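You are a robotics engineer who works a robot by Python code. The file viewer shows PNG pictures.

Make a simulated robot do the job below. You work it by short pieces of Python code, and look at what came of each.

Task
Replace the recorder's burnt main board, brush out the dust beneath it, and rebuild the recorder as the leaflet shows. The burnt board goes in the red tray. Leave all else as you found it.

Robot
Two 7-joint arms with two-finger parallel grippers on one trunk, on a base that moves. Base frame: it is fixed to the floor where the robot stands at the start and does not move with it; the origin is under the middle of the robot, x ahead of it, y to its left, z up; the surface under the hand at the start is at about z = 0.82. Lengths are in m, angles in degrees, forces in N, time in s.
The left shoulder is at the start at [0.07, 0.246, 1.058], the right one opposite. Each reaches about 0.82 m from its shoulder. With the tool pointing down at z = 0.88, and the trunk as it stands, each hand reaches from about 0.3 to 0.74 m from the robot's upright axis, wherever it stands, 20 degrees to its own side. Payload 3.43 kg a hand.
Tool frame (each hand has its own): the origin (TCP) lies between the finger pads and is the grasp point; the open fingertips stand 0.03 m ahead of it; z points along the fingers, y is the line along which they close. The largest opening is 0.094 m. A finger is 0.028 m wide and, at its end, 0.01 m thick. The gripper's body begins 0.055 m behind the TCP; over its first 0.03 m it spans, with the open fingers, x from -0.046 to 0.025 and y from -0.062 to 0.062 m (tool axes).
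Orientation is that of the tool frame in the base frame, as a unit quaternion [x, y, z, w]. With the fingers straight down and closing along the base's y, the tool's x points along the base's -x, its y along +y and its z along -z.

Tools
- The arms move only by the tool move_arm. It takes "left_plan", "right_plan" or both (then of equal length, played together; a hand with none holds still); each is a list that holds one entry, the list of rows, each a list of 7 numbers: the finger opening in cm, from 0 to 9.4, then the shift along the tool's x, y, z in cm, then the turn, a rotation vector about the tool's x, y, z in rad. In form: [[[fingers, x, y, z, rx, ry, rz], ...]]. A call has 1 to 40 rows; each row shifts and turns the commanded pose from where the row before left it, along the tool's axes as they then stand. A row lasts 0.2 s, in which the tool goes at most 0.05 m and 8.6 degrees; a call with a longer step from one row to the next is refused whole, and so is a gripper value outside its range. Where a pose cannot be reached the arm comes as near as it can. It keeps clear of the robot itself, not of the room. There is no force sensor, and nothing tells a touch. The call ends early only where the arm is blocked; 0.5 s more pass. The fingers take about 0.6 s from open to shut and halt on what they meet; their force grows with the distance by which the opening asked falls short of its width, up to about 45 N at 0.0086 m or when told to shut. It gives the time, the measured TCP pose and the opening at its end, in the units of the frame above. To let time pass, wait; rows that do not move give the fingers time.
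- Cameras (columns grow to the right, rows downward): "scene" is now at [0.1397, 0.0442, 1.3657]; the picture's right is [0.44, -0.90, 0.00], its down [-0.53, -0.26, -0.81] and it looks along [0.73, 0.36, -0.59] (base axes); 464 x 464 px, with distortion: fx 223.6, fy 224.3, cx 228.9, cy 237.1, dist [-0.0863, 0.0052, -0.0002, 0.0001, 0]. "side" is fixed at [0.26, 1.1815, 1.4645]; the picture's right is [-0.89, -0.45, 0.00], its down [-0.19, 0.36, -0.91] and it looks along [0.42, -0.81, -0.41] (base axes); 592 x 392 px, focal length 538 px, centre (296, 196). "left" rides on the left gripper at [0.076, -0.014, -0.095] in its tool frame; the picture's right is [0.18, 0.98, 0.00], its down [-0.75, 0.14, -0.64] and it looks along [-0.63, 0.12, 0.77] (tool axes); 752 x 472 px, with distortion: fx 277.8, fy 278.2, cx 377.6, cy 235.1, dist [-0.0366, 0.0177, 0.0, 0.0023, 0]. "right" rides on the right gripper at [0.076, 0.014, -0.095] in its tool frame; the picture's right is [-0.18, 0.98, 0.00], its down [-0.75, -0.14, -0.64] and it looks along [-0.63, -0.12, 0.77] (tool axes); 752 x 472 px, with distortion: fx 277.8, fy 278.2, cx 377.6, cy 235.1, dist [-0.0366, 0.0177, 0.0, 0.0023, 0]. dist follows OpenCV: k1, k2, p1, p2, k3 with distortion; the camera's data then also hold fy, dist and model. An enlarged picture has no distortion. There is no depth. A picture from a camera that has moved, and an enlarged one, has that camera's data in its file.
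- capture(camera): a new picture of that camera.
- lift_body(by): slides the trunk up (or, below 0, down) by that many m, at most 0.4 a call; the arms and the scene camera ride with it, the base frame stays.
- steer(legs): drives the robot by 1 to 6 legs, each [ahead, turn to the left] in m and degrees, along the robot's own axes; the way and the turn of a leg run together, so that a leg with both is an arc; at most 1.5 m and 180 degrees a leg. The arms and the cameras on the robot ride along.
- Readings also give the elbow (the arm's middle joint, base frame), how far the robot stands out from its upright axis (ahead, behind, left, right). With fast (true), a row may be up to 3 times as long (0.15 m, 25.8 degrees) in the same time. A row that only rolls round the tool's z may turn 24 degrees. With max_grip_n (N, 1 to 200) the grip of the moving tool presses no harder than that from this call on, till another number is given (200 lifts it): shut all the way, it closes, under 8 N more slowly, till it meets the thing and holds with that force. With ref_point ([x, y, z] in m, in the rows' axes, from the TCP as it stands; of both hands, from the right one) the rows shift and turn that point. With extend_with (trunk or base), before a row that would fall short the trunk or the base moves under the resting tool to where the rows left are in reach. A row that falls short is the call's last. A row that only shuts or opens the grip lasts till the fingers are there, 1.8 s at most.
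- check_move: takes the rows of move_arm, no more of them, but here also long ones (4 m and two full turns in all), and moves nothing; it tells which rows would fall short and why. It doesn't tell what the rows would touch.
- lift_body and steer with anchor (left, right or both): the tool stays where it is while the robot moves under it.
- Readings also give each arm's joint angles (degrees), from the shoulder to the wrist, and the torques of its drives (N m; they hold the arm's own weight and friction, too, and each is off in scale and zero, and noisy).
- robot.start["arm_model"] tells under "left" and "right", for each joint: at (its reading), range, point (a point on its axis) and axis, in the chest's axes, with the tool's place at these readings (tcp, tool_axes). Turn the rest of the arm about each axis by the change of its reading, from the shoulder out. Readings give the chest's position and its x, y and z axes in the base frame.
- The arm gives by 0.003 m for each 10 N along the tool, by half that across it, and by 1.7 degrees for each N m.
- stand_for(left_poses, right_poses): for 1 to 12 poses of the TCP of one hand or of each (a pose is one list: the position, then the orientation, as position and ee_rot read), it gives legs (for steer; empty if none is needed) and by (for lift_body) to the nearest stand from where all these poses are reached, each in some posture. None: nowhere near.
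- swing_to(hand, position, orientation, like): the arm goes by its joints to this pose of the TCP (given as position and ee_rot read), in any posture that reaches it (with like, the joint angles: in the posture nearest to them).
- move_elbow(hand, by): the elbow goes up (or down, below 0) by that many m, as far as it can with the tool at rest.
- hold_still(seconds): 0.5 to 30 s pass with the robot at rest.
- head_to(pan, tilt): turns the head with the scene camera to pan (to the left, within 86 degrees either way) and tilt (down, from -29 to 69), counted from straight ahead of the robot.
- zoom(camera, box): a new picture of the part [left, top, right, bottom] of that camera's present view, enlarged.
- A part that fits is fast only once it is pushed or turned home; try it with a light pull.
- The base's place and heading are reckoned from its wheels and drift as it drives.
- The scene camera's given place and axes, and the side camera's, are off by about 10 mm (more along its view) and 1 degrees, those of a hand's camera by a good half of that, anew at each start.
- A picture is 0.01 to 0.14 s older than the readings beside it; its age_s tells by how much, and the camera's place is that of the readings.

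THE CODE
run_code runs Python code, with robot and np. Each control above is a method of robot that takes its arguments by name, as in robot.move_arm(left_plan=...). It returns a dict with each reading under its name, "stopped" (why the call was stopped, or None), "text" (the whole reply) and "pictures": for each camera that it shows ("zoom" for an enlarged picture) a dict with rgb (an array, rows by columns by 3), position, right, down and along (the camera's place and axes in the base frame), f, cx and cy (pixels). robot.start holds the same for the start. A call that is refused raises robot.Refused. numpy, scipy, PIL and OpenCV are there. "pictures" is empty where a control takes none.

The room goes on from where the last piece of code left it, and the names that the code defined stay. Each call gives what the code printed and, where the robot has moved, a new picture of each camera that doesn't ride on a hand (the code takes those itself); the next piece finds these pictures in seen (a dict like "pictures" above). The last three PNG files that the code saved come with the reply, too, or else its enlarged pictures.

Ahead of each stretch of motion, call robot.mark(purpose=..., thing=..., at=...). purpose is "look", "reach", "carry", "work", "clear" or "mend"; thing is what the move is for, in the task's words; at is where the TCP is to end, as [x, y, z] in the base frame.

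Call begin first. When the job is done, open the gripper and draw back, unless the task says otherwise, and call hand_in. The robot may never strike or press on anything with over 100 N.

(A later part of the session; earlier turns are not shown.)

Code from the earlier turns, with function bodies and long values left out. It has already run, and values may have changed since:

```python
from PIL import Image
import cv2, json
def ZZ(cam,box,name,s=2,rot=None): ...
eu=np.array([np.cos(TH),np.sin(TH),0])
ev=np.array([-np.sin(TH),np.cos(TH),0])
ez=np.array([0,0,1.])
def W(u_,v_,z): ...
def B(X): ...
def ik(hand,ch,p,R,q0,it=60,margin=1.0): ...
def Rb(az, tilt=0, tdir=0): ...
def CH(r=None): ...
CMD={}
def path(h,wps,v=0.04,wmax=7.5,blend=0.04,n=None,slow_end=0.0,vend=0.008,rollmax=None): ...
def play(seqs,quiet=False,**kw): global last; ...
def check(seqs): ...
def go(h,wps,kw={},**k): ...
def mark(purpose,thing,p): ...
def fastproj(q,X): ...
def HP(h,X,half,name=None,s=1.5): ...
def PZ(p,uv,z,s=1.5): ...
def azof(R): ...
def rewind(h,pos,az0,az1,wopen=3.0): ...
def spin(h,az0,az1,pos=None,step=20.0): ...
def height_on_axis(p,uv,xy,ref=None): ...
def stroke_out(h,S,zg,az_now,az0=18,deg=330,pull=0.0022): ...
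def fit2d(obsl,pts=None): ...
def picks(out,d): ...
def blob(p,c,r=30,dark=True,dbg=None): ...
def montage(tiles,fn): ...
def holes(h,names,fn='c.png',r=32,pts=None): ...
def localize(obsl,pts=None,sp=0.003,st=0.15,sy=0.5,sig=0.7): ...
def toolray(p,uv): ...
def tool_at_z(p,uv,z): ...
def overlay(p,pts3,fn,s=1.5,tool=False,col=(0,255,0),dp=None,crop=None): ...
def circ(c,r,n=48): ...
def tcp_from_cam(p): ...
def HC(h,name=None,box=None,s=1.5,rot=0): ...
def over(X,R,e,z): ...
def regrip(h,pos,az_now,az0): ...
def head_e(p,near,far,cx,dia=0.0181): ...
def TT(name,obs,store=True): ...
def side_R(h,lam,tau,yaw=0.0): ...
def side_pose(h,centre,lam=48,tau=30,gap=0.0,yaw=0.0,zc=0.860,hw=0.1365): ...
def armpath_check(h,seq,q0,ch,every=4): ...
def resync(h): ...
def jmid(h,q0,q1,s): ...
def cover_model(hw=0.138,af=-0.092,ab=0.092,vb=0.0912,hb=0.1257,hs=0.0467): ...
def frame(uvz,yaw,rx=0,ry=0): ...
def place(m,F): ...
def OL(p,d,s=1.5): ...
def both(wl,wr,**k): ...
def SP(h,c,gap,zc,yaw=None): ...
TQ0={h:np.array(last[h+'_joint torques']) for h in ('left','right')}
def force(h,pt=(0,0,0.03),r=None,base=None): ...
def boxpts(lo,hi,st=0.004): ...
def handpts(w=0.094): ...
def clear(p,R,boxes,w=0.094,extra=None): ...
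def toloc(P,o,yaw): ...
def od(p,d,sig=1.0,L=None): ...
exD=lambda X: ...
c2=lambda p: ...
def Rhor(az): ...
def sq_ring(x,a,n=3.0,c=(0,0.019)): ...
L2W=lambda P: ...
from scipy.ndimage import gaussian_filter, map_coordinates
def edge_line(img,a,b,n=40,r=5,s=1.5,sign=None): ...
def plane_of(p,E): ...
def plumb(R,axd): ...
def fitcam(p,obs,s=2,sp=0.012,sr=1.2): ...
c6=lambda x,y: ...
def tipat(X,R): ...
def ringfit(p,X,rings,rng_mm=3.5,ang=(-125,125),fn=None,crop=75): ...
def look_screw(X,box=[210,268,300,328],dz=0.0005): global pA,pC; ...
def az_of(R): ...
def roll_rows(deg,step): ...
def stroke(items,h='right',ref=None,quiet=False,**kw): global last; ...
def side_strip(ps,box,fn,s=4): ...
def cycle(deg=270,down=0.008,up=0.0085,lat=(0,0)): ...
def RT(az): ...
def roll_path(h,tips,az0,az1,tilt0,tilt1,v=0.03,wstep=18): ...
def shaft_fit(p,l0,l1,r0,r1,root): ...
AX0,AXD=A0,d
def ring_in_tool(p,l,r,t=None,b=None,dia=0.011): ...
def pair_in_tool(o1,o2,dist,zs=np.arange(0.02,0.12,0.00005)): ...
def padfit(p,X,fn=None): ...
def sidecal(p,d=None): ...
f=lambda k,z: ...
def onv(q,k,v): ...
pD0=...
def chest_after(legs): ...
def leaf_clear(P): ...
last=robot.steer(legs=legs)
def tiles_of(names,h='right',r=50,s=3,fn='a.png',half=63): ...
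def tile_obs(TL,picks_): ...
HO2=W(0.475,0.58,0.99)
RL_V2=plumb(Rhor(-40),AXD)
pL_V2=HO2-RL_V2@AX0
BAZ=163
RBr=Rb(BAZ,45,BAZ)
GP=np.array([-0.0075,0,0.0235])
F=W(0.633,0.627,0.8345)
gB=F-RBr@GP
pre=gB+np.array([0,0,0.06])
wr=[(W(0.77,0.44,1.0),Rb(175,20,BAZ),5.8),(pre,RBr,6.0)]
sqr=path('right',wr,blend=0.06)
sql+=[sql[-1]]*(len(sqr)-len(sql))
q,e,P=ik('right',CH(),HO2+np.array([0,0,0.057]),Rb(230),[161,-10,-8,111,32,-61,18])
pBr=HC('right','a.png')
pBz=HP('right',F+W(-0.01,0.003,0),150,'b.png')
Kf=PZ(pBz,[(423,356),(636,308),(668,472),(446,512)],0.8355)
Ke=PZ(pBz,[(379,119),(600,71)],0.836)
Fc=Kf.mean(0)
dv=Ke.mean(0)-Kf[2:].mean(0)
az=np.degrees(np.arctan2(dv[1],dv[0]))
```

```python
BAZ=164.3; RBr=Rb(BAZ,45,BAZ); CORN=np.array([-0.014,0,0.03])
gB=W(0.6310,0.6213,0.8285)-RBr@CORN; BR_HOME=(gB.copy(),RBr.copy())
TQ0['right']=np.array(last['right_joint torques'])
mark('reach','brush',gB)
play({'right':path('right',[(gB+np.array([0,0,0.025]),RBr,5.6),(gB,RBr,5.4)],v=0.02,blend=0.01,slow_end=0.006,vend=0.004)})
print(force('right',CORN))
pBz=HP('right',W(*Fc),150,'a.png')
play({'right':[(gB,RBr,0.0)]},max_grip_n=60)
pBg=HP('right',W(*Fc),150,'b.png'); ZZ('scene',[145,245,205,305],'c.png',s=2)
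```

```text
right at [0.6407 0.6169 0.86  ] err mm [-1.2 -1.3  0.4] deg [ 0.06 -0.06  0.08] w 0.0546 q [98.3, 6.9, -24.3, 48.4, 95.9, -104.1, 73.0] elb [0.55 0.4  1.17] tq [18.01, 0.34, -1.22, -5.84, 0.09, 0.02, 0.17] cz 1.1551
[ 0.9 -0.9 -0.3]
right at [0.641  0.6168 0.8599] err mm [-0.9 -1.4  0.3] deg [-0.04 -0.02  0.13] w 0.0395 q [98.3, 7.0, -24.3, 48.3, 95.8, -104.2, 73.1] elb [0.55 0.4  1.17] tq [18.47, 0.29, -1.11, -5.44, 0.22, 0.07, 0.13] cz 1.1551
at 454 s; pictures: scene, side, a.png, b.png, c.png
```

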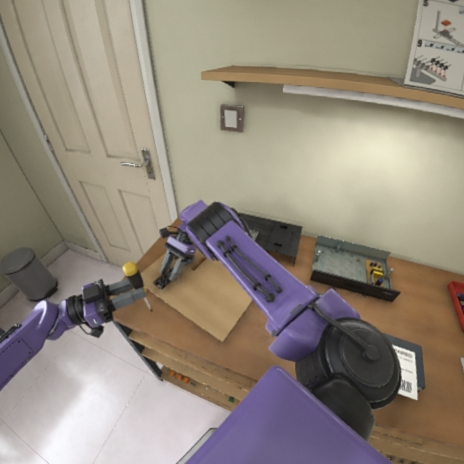

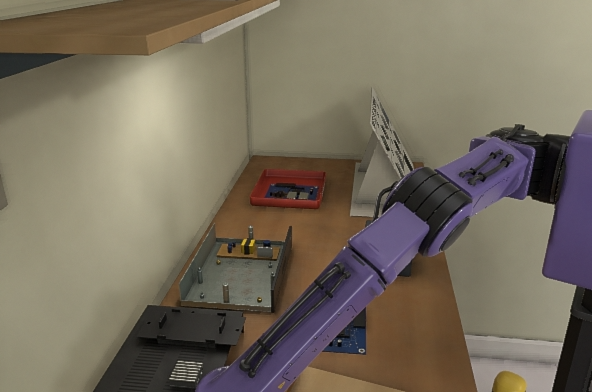

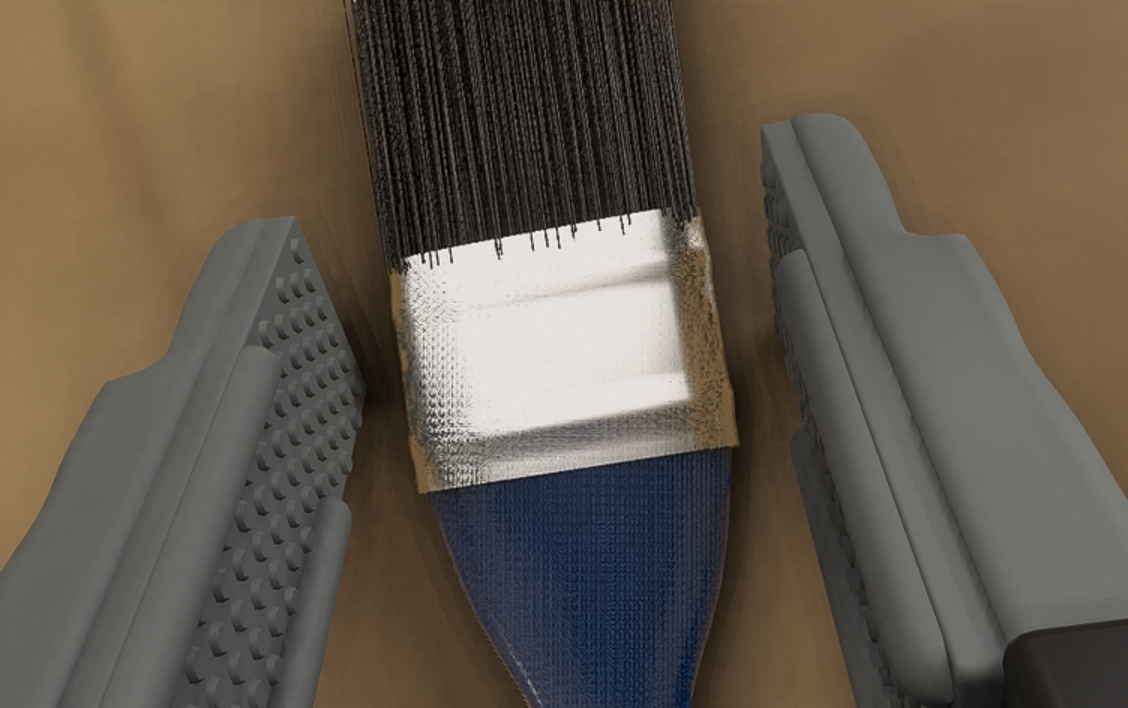

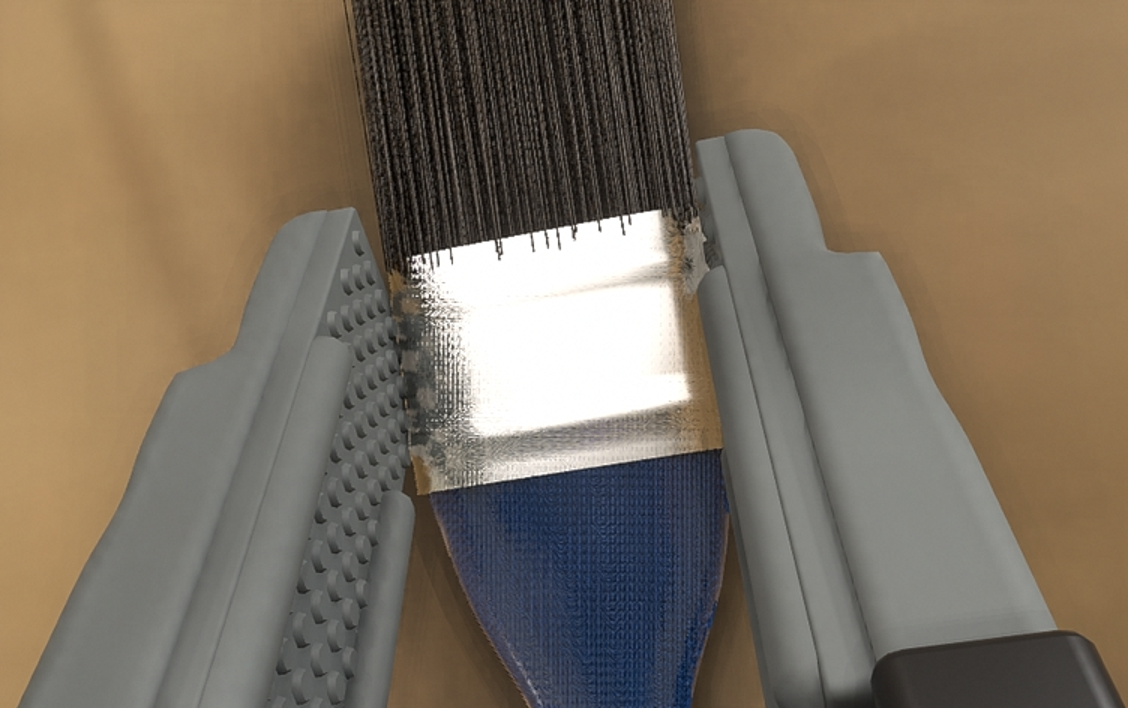

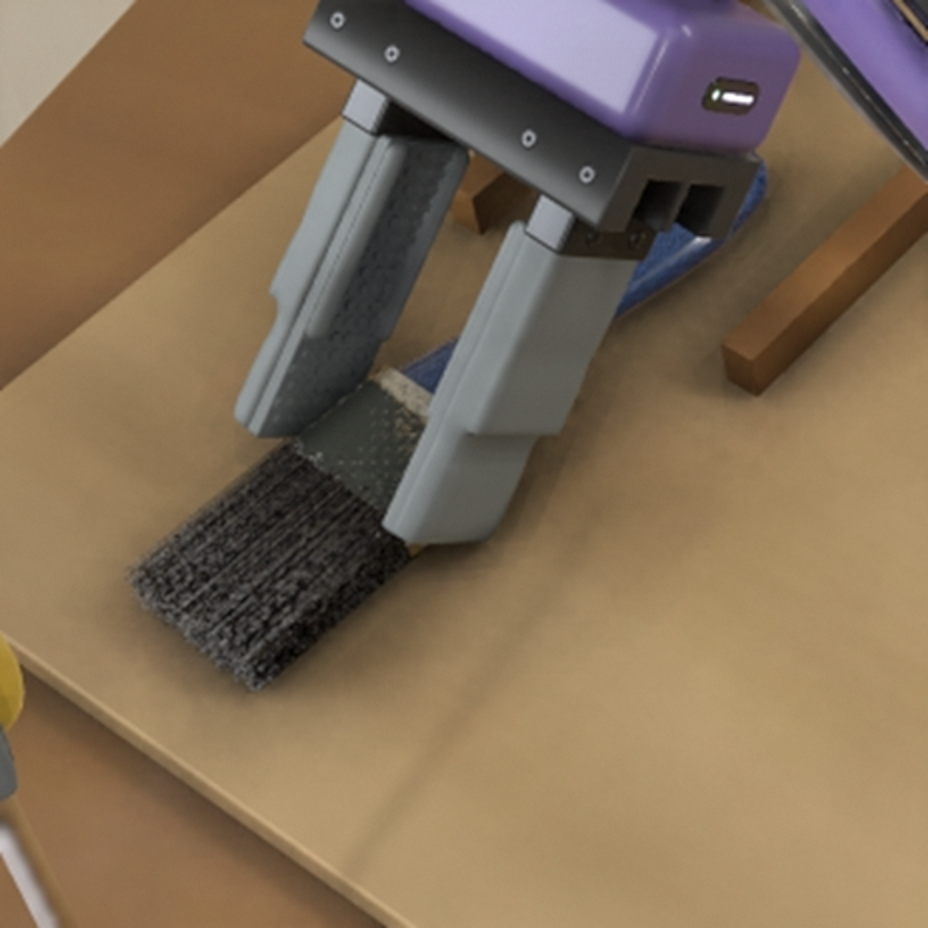

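```python
AB=np.array([-0.0103,0,0.0263]); bdir=np.array([1,0,1])/2**.5; BT=AB+0.061*bdir; BE=BT+0.0065*np.array([-1,0,1])/2**.5; BH=AB-0.125*bdir
RS=Rb(180.45,25,0.45)
def brush_at(u_,v_,z,R=RS): return W(u_,v_,z)-R@BE
FLOOR=0.8262
wps=[(gB+np.array([0,0,0.06]),RBr,0),(W(0.76,0.40,1.0),Rb(175,10,175),0),(brush_at(0.845,0.13,0.915),RS,0),(brush_at(0.838,0.102,0.89),RS,0),(brush_at(0.838,0.102,FLOOR+0.012),RS,0)]
sq=path('right',wps,blend=0.035,v=0.035,slow_end=0.015,vend=0.012)
for a,Ra,w in sq: print(B(a).round(3),B(a+Ra@BE).round(3),B(a+Ra@BH).round(3))
t=check({'right':sq}); print(t[:300])
```

```text
[0.642 0.618 0.868] [0.572 0.638 0.835] [0.751 0.587 0.842]
[0.642 0.618 0.888] [0.572 0.638 0.855] [0.751 0.587 0.862]
[0.645 0.612 0.914] [0.576 0.631 0.88 ] [0.755 0.582 0.89 ]
[0.657 0.59  0.93 ] [0.59  0.607 0.892] [0.769 0.561 0.913]
[0.673 0.561 0.941] [0.609 0.576 0.897] [0.787 0.535 0.934]
[0.689 0.531 0.952] [0.628 0.544 0.903] [0.803 0.508 0.954]
[0.705 0.502 0.962] [0.647 0.513 0.909] [0.819 0.482 0.974]
[0.72  0.473 0.973] [0.667 0.482 0.915] [0.834 0.456 0.994]
[0.736 0.444 0.984] [0.688 0.451 0.921] [0.848 0.43  1.014]
[0.751 0.415 0.994] [0.708 0.419 0.928] [0.861 0.404 1.033]
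[0.764 0.384 0.999] [0.726 0.387 0.929] [0.87  0.375 1.047]
[0.775 0.351 0.999] [0.742 0.353 0.927] [0.877 0.343 1.055]
[0.784 0.317 0.998] [0.757 0.319 0.924] [0.882 0.311 1.062]
[0.794 0.284 0.997] [0.773 0.285 0.921] [0.887 0.279 1.068]
[0.804 0.251 0.997] [0.788 0.252 0.919] [0.891 0.247 1.074]
[0.814 0.217 0.996] [0.804 0.218 0.917] [0.895 0.215 1.08 ]
[0.823 0.184 0.995] [0.82  0.184 0.916] [0.898 0.183 1.085]
[0.833 0.15  0.994] [0.835 0.151 0.915] [0.901 0.15  1.089]
[0.837 0.12  0.985] [0.842 0.12  0.906] [0.9   0.121 1.083]
[0.833 0.103 0.96 ] [0.838 0.103 0.881] [0.896 0.104 1.058]
[0.832 0.102 0.938] [0.838 0.102 0.859] [0.896 0.102 1.036]
[0.832 0.102 0.925] [0.838 0.102 0.846] [0.896 0.102 1.023]
[0.832 0.102 0.917] [0.838 0.102 0.838] [0.896 0.102 1.015]
every row is in reach
at 454 s; pictures: scene, side
```

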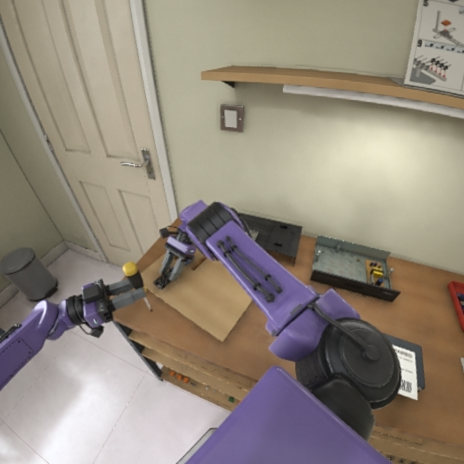

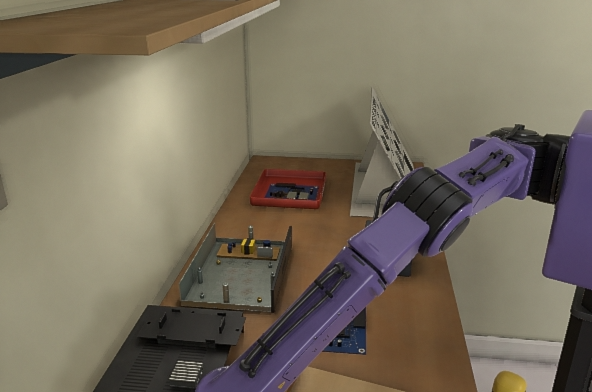

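```python
mark('carry','brush to the dust',sq[-1][0])
play({'right':sq}); TQ0['right']=np.array(last['right_joint torques'])
pB=HC('right','a.png'); pC=ZZ('side',[170,235,290,315],'b.png',s=2)
t,R=pB['tcp']; qC=sidecal(pC)
overlay(qC,[[t+R@(BE+np.array([0,y,0])) for y in (-0.02,0.02)],[t+R@BH,t+R@BT]],'b.png',s=2)
```

```text
right at [0.8328 0.1037 0.9161] err mm [ 0.5  1.8 -1.1] deg [-0.09 -0.   -0.11] w 0.0395 q [122.4, 18.3, -70.6, 118.1, 117.5, -49.6, -69.1] elb [0.59 0.31 1.3 ] tq [7.29, -5.17, -5.18, -2.96, 0.18, 0.32, 0.12] cz 1.1584
at 459 s; pictures: scene, side, a.png, b.png
```

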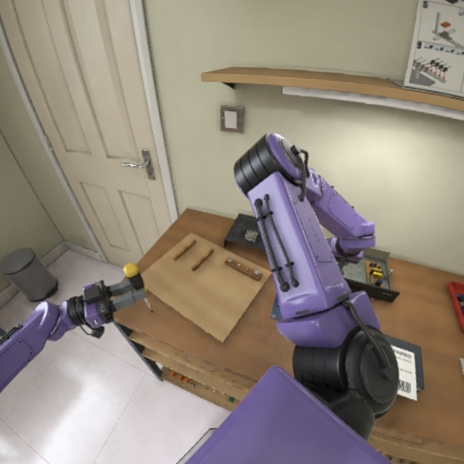

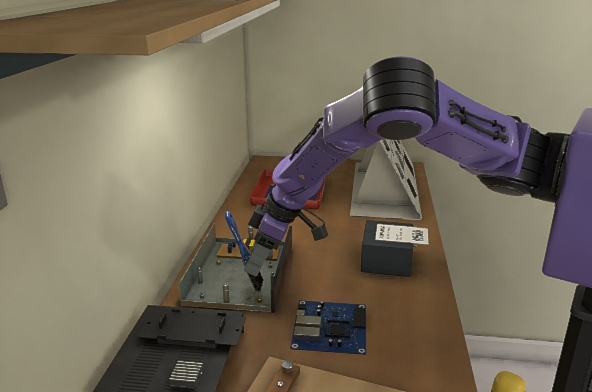

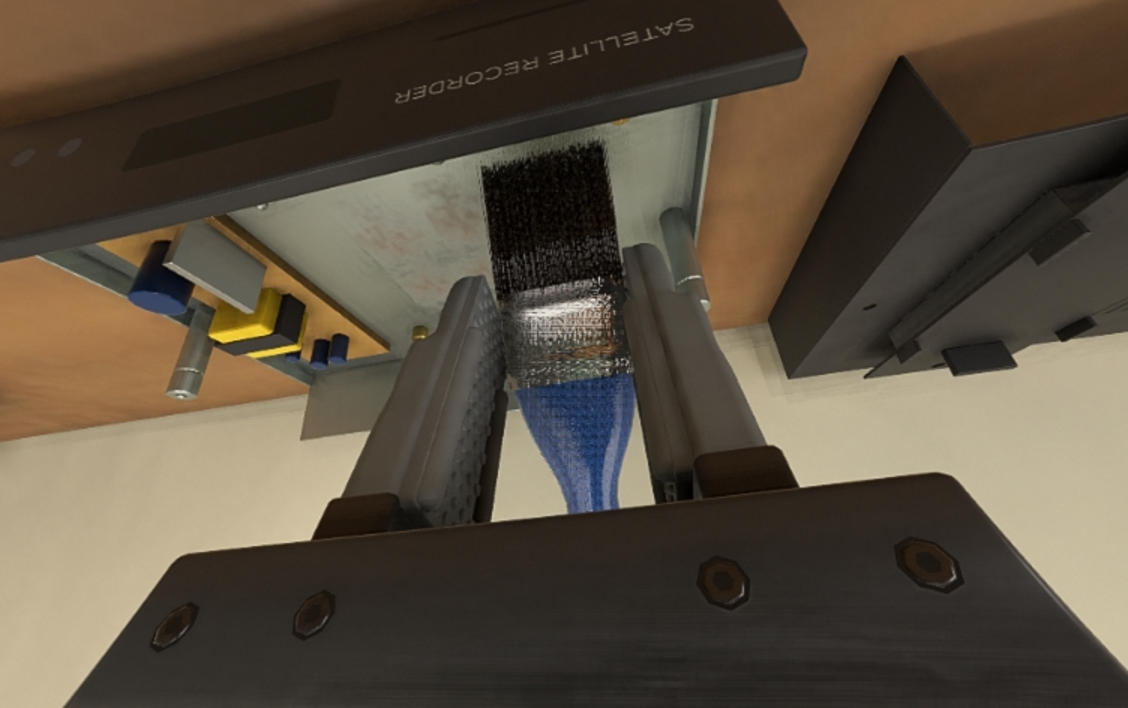

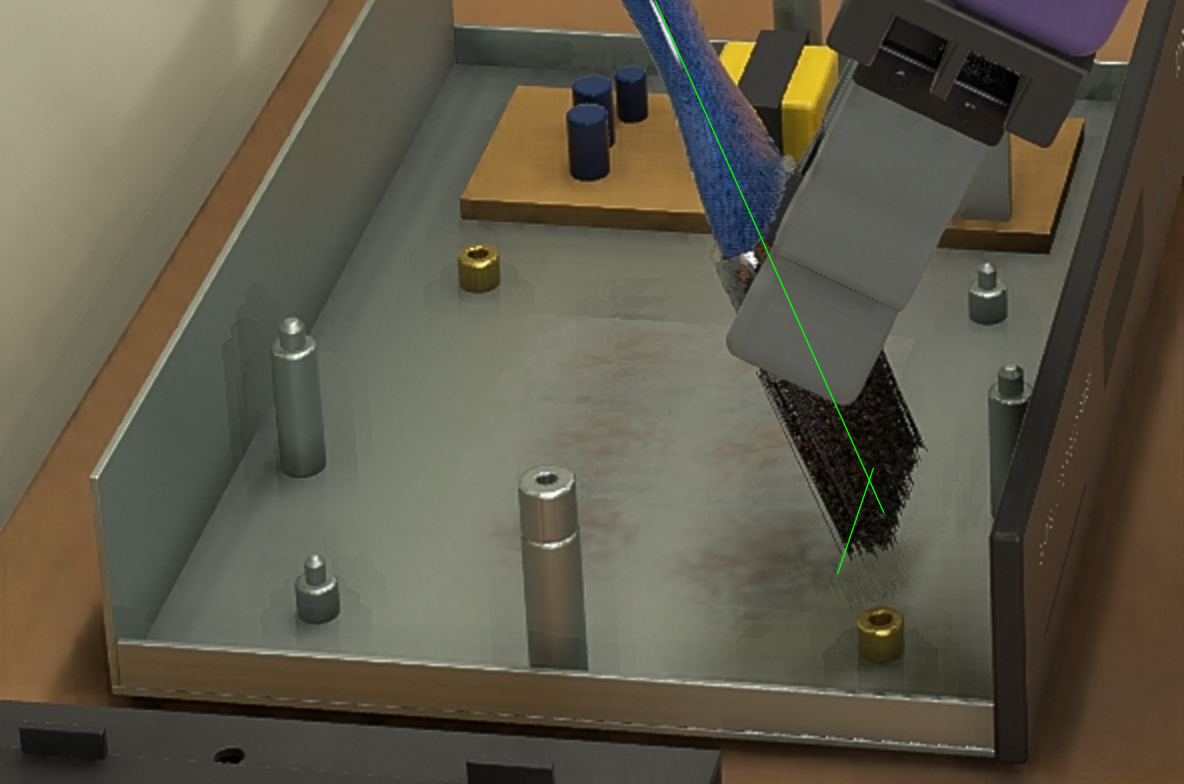

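```python
mark('work','dust (brush it out)',brush_at(0.838,0.101,FLOOR-0.003))
go('right',[(brush_at(0.838,0.101,FLOOR-0.003),RS,0)],v=0.008,slow_end=0.005,vend=0.003)
print(force('right',BE))
pB=HC('right','a.png'); pC=ZZ('side',[215,255,290,305],'b.png',s=2)
```

```text
right at [0.8318 0.1014 0.9036] err mm [-0.6  0.5  1.4] deg [-0.09 -0.   -0.11] w 0.0395 q [121.3, 20.1, -68.8, 117.4, 120.0, -48.8, -71.7] elb [0.6  0.31 1.29] tq [7.75, -5.21, -5.32, -2.37, 0.19, 0.31, 0.14] cz 1.1584
[-0.7  0.   1.2]
at 461 s; pictures: scene, side, a.png, b.png
```

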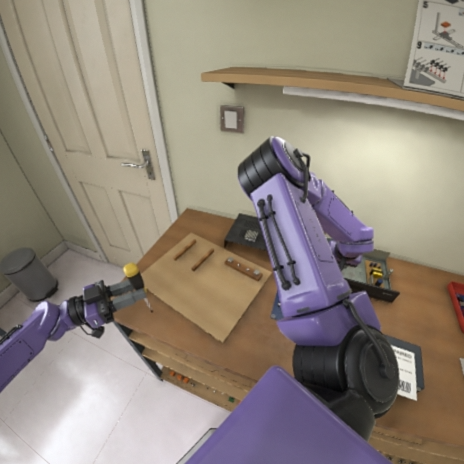

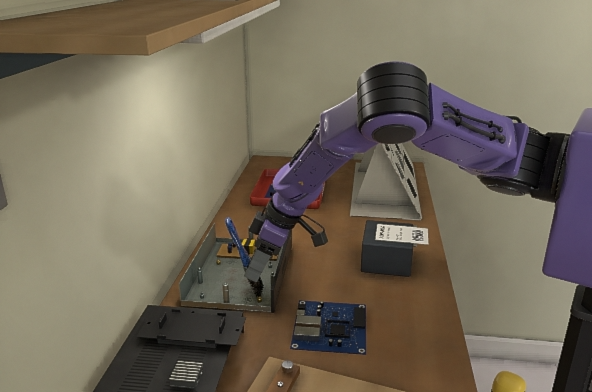

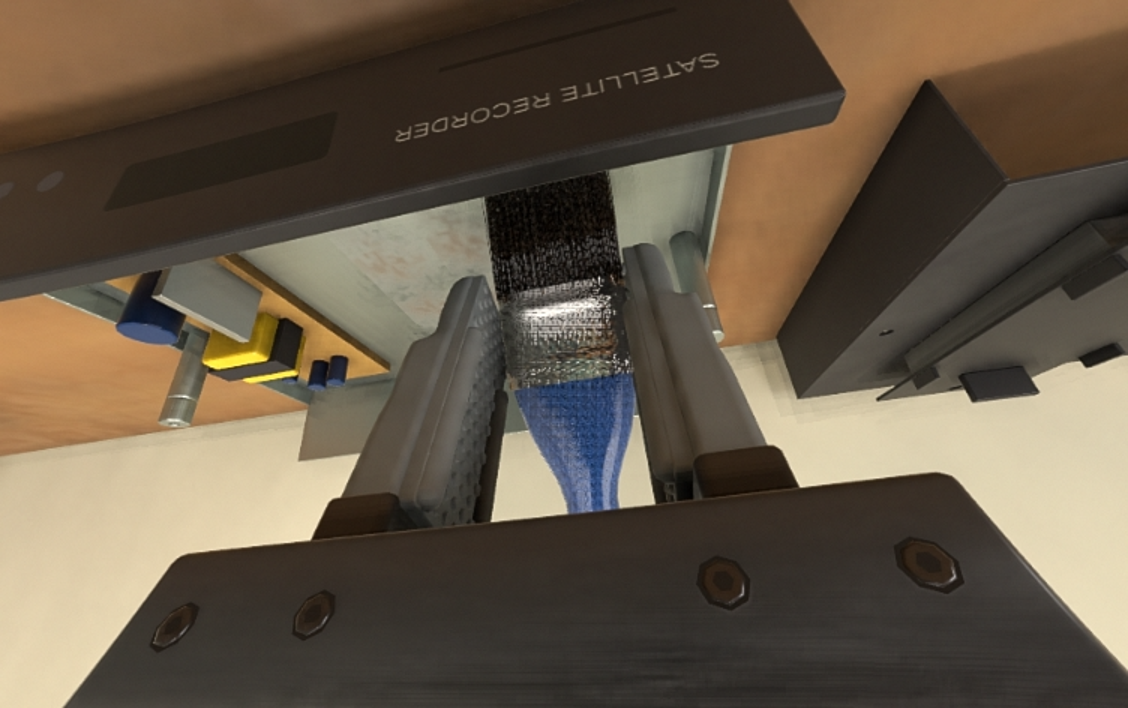

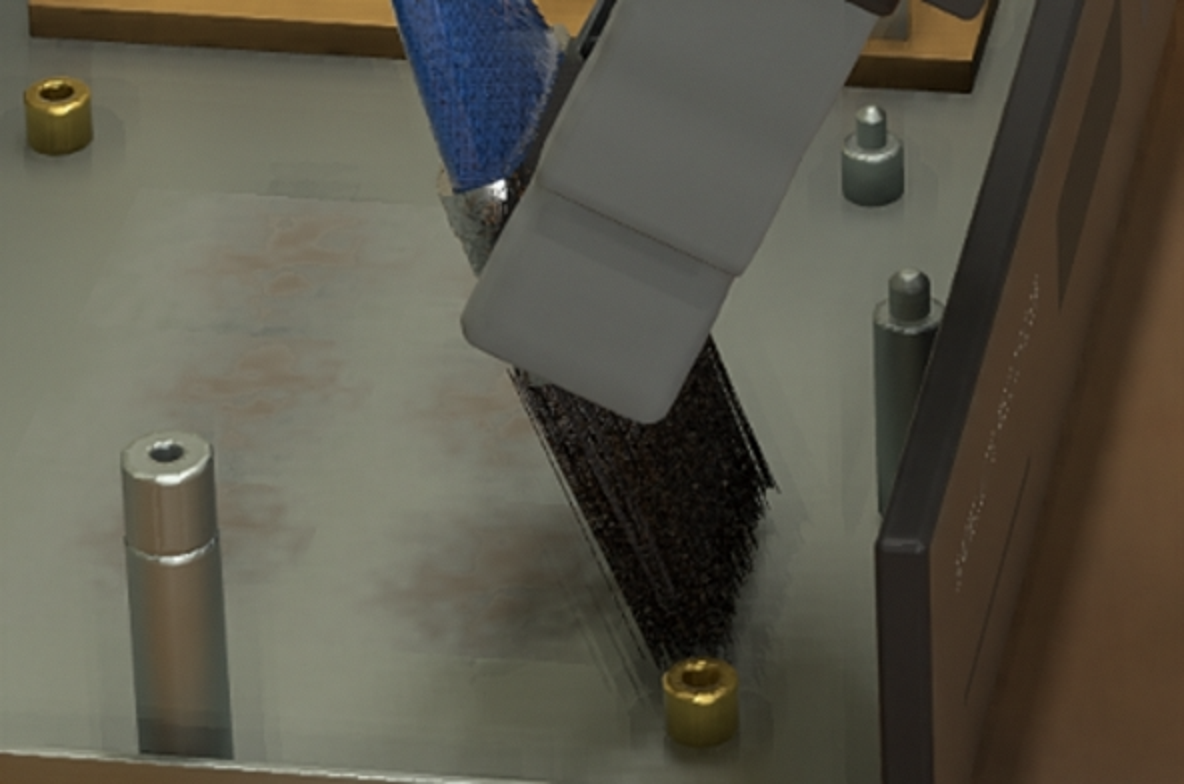

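```python
zb=FLOOR-0.005
sq=path('right',[(brush_at(0.842,0.101,zb),RS,0),(brush_at(0.941,0.102,zb),RS,0)],v=0.016,blend=0.003)
play({'right':sq}); print(force('right',BE))
pB=HC('right','a.png'); pC=ZZ('side',[195,255,280,311],'b.png',s=2)
```

```text
right at [0.9359 0.1034 0.9012] err mm [0.6 1.5 1. ] deg [-0.18  0.15 -0.15] w 0.0395 q [115.6, 30.2, -67.9, 92.0, 104.1, -48.1, -50.2] elb [0.63 0.29 1.25] tq [7.94, -4.48, -5.02, -3.49, 0.07, 0.42, 0.14] cz 1.1572
[ 0.4 -0.3 -0.5]
at 463 s; pictures: scene, side, a.png, b.png
```

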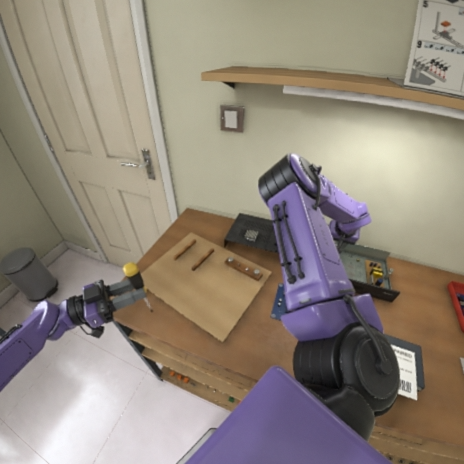

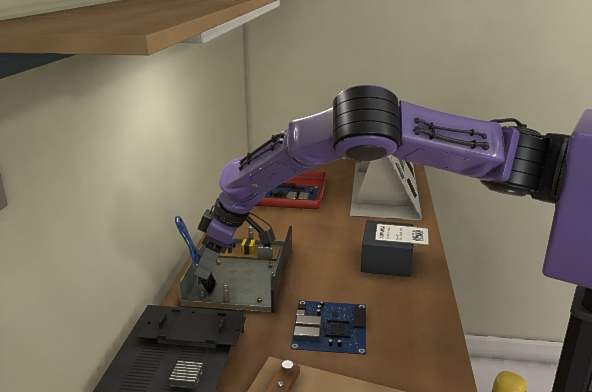

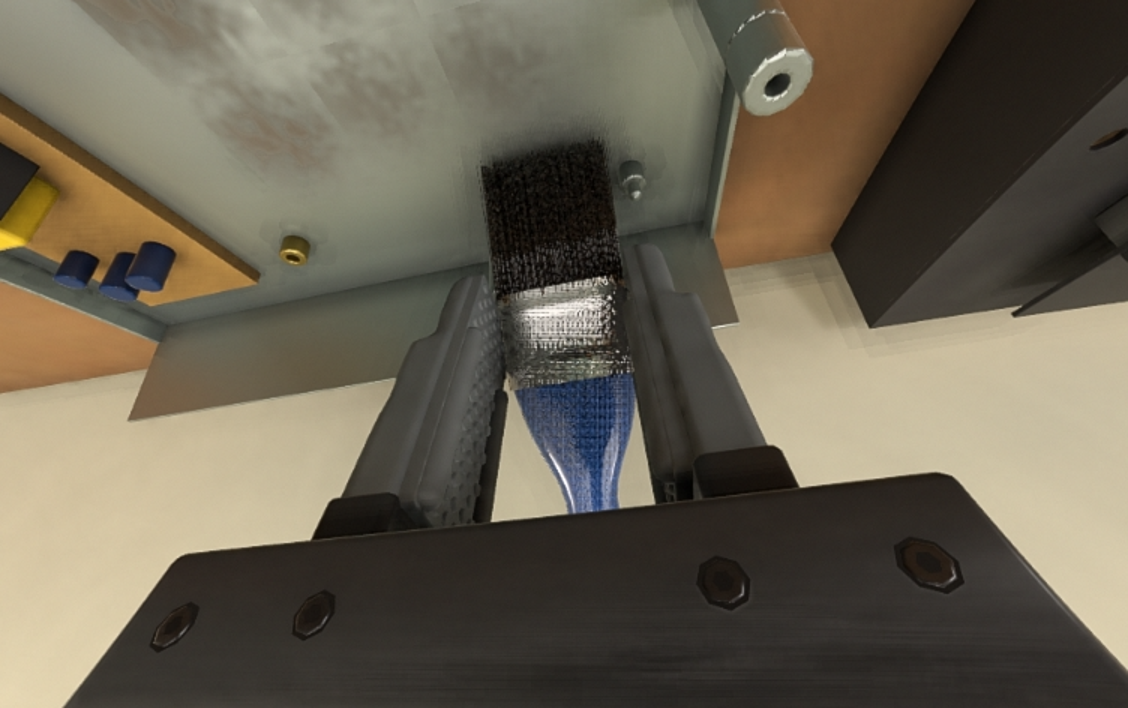

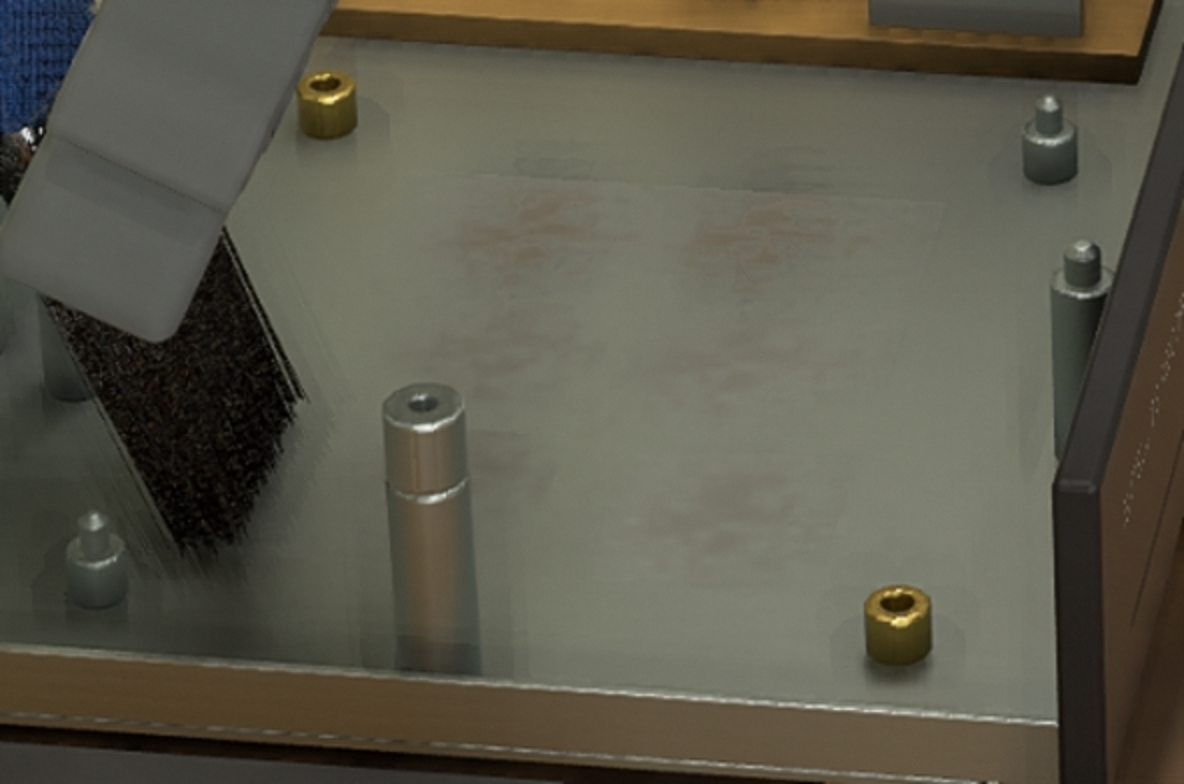

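```python
def topview(q,u0=0.83,u1=0.946,v0=0.0,v1=0.131,res=0.0005,z=FLOOR):
    U,V=np.meshgrid(np.arange(u1,u0,-res),np.arange(v1,v0,-res),indexing='ij')
    X=U[...,None]*eu+V[...,None]*ev+z*ez; uv=fastproj(q,X.reshape(-1,3)).reshape(*U.shape,2).astype(np.float32)
    return cv2.remap(q['rgb'],uv[...,0],uv[...,1],cv2.INTER_LINEAR),U,V
def dust(q):
    im,U,V=topview(q); f=im.astype(float); red=(f[...,0]-f[...,1])/(f[...,1]+1)*100; out=np.zeros((2,3))
    base=np.median(red[(U<0.84)&(V>0.02)&(V<0.11)])
    for i,uc in enumerate((0.9105,0.8655)):
        for j,vc in enumerate((0.102,0.0655,0.029)):
            m=(np.abs(U-uc)<0.011)&(np.abs(V-vc)<0.009); out[i,j]=np.median(red[m])-base
    vis=np.clip((gaussian_filter(red,1.5)-base)*18+40,0,255).astype(np.uint8)
    return out.round(1),np.vstack([im,np.dstack([vis]*3)])
DB=[170,235,290,315]
d0,v0=dust(sidecal(pD0)); d1,v1=dust(sidecal(ZZ('side',DB,'b.png'))); print(d0,d1,sep='\n')
DV=[v0,v1]; Image.fromarray(np.hstack(DV)).resize((1048,928)).save('a.png')
```

```text
[[4.3 4.3 5.3]
 [6.  4.4 4.4]]
[[2.6 2.5 5.1]
 [1.6 2.4 4.3]]
at 463 s; pictures: b.png, a.png
```

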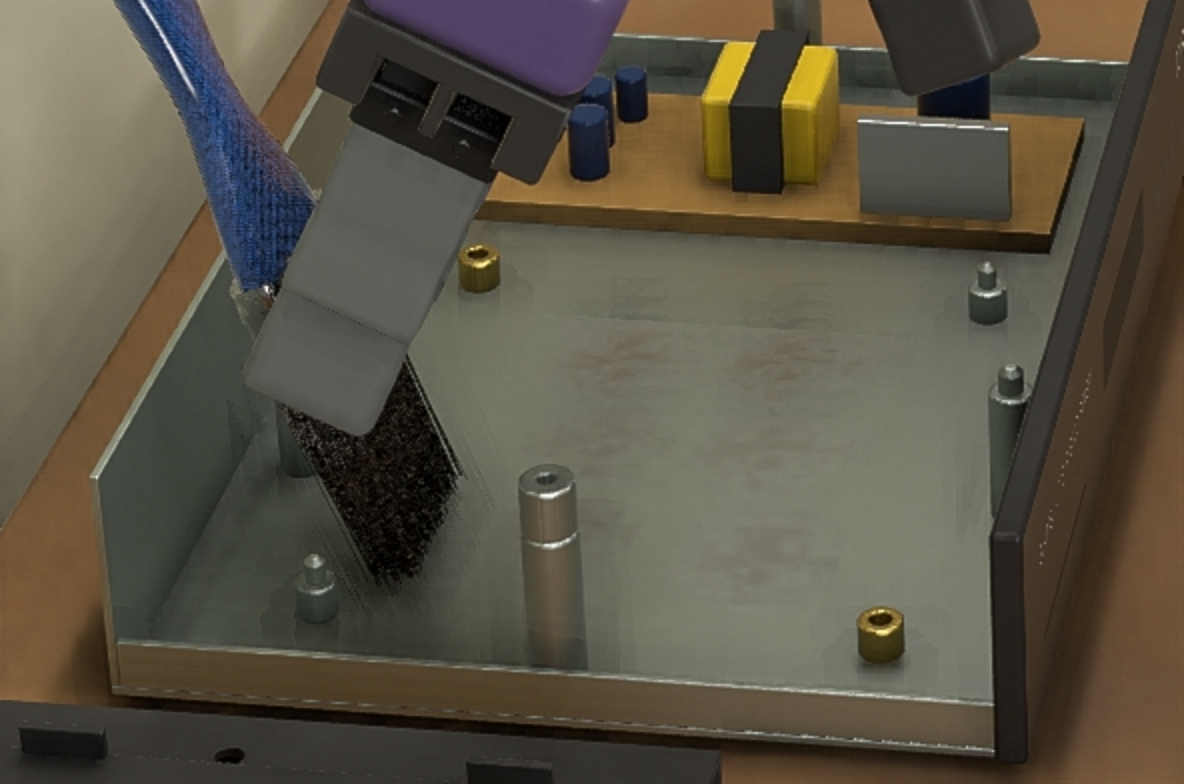

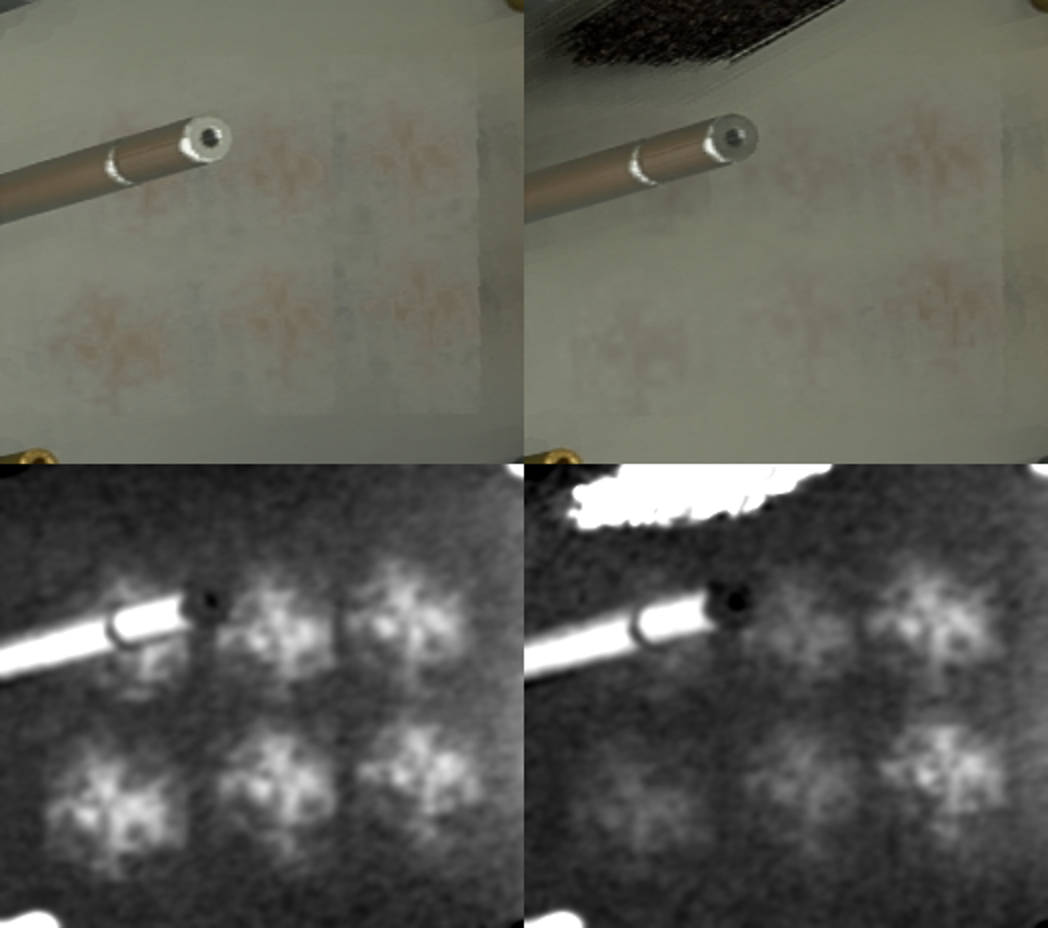

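```python
pts=[(0.842,0.101),(0.842,0.0655),(0.938,0.0655),(0.938,0.031),(0.842,0.030),(0.940,0.031)]
sq=path('right',[(brush_at(a,b,zb),RS,0) for a,b in pts[:5]],v=0.02,blend=0.008)
sv=CMD['right']; CMD['right']=(sq[-1][0],RS); sq+=path('right',[(brush_at(*pts[5],zb),RS,0)],v=0.02); CMD['right']=sv
print(len(sq)); mark('work','dust (brush it out)',sq[-1][0])
play({'right':sq}); print(force('right',BE))
d2,v2=dust(sidecal(ZZ('side',DB,'b.png'))); print(d2); pB=HC('right','c.png')
DV.append(v2); Image.fromarray(np.hstack([DV[0],DV[-1]])).resize((1048,928)).save('a.png')
```

```text
27
right at [0.9332 0.0294 0.901 ] err mm [-1.2 -1.6  0.8] deg [-0.18  0.15 -0.15] w 0.0395 q [116.5, 39.5, -72.3, 88.5, 106.6, -52.8, -55.8] elb [0.65 0.24 1.24] tq [6.33, -6.1, -4.81, -3.82, 0.02, 0.4, 0.21] cz 1.1579
[ 0.2 -0.  -0.1]
[[-0.  -0.1  0.9]
 [-0.8  0.   0.9]]
at 469 s; pictures: scene, side, b.png, c.png, a.png
```

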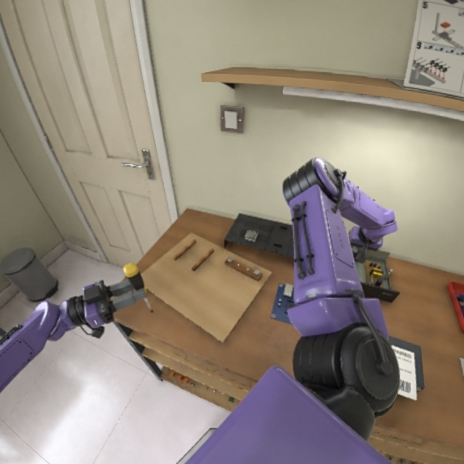

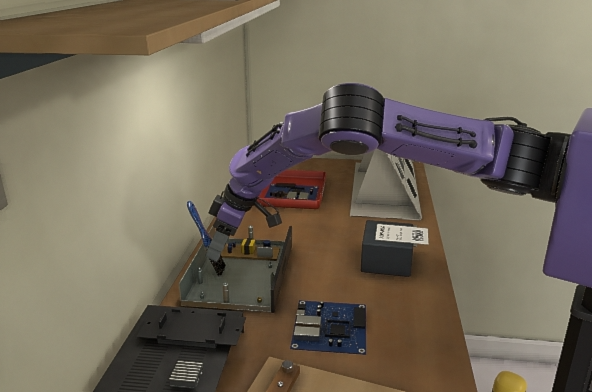

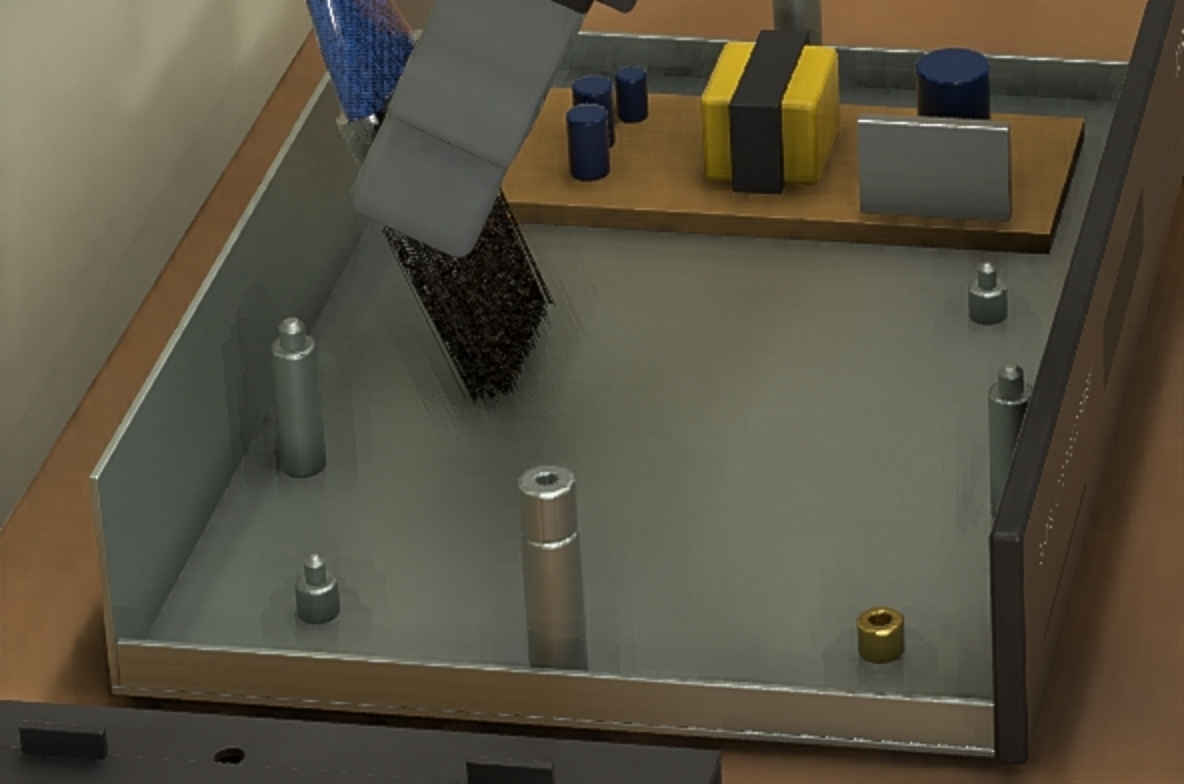

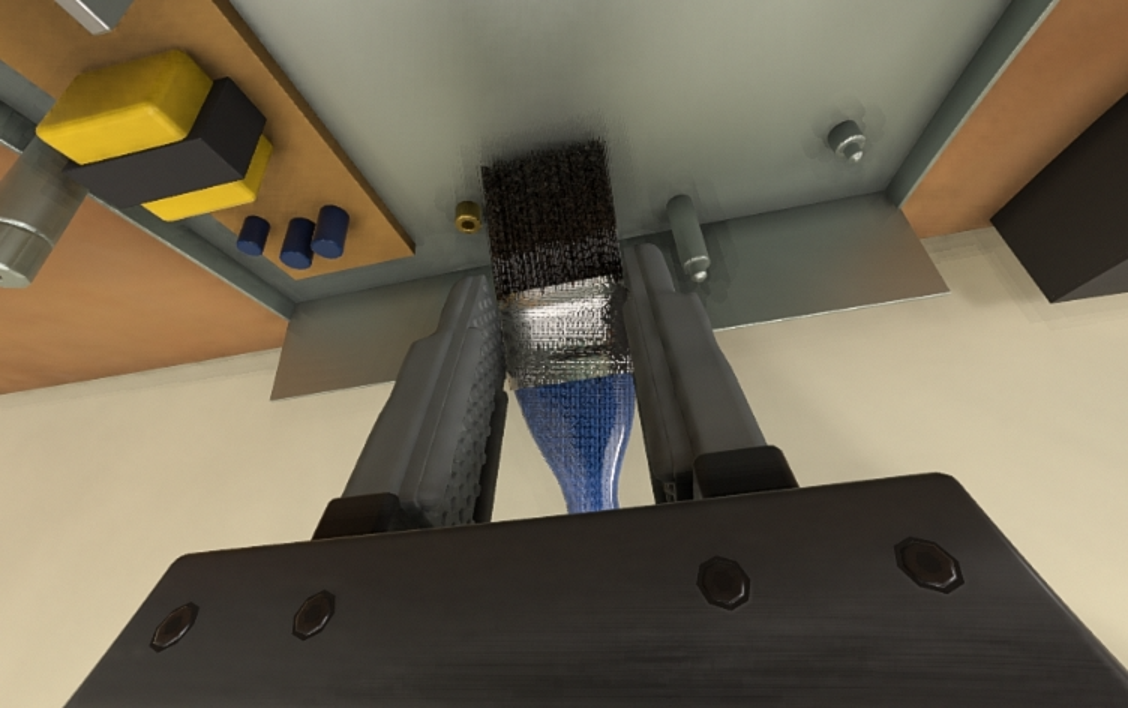

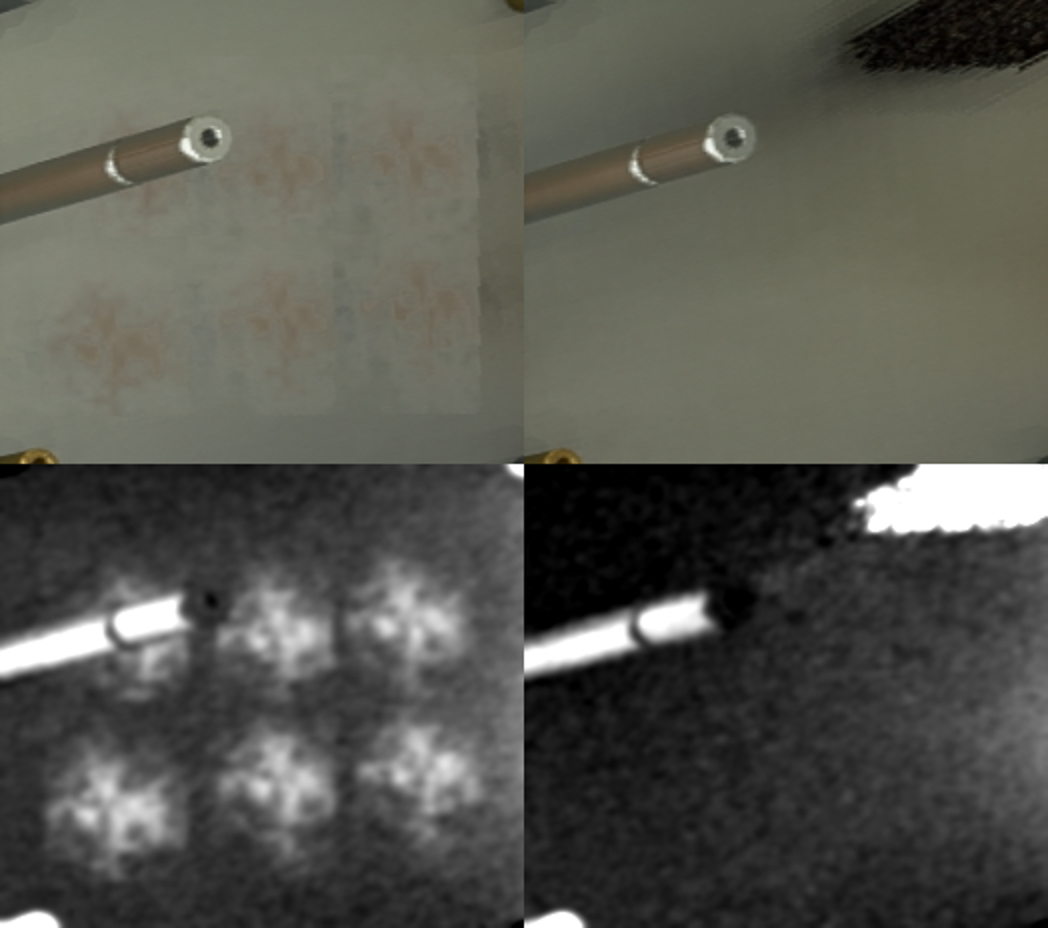

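```python
gB,RBr=BR_HOME; g=gB+np.array([0,0,0.0005])
wps=[(brush_at(0.93,0.04,0.90),RS,0),(brush_at(0.85,0.14,0.92),RS,0),(W(0.76,0.40,1.0),Rb(175,10,175),0),(gB+np.array([0,0,0.06]),RBr,0),(g,RBr,0)]
sq=path('right',wps,blend=0.035,v=0.035,slow_end=0.01,vend=0.005)
print([B(a+Ra@BE).round(3).tolist() for a,Ra,w in sq[:10]])
t=check({'right':sq}); print(len(sq),t[:300])
if 'every row' in t:
    mark('carry','brush (back to its place)',g)
    play({'right':sq})
    pBg2=HP('right',W(*Fc),150,'a.png'); ZZ('scene',[145,245,205,305],'c.png',s=2); pC=ZZ('side',DB,'b.png')
```

```text
[[0.939, 0.032, 0.829], [0.937, 0.034, 0.848], [0.932, 0.038, 0.876], [0.921, 0.051, 0.898], [0.902, 0.074, 0.907], [0.882, 0.101, 0.912], [0.861, 0.127, 0.917], [0.842, 0.156, 0.92], [0.825, 0.188, 0.92], [0.809, 0.221, 0.921]]
28 every row is in reach
right at [0.6423 0.62   0.8613] err mm [0.4 1.7 1.2] deg [ 0.02 -0.2   0.08] w 0.0395 q [97.8, 7.2, -23.8, 47.6, 95.3, -103.6, 73.1] elb [0.55 0.4  1.17] tq [19.36, -0.35, -0.9, -5.26, 0.13, 0.04, 0.14] cz 1.1578
at 474 s; pictures: scene, side, a.png, c.png, b.png
```

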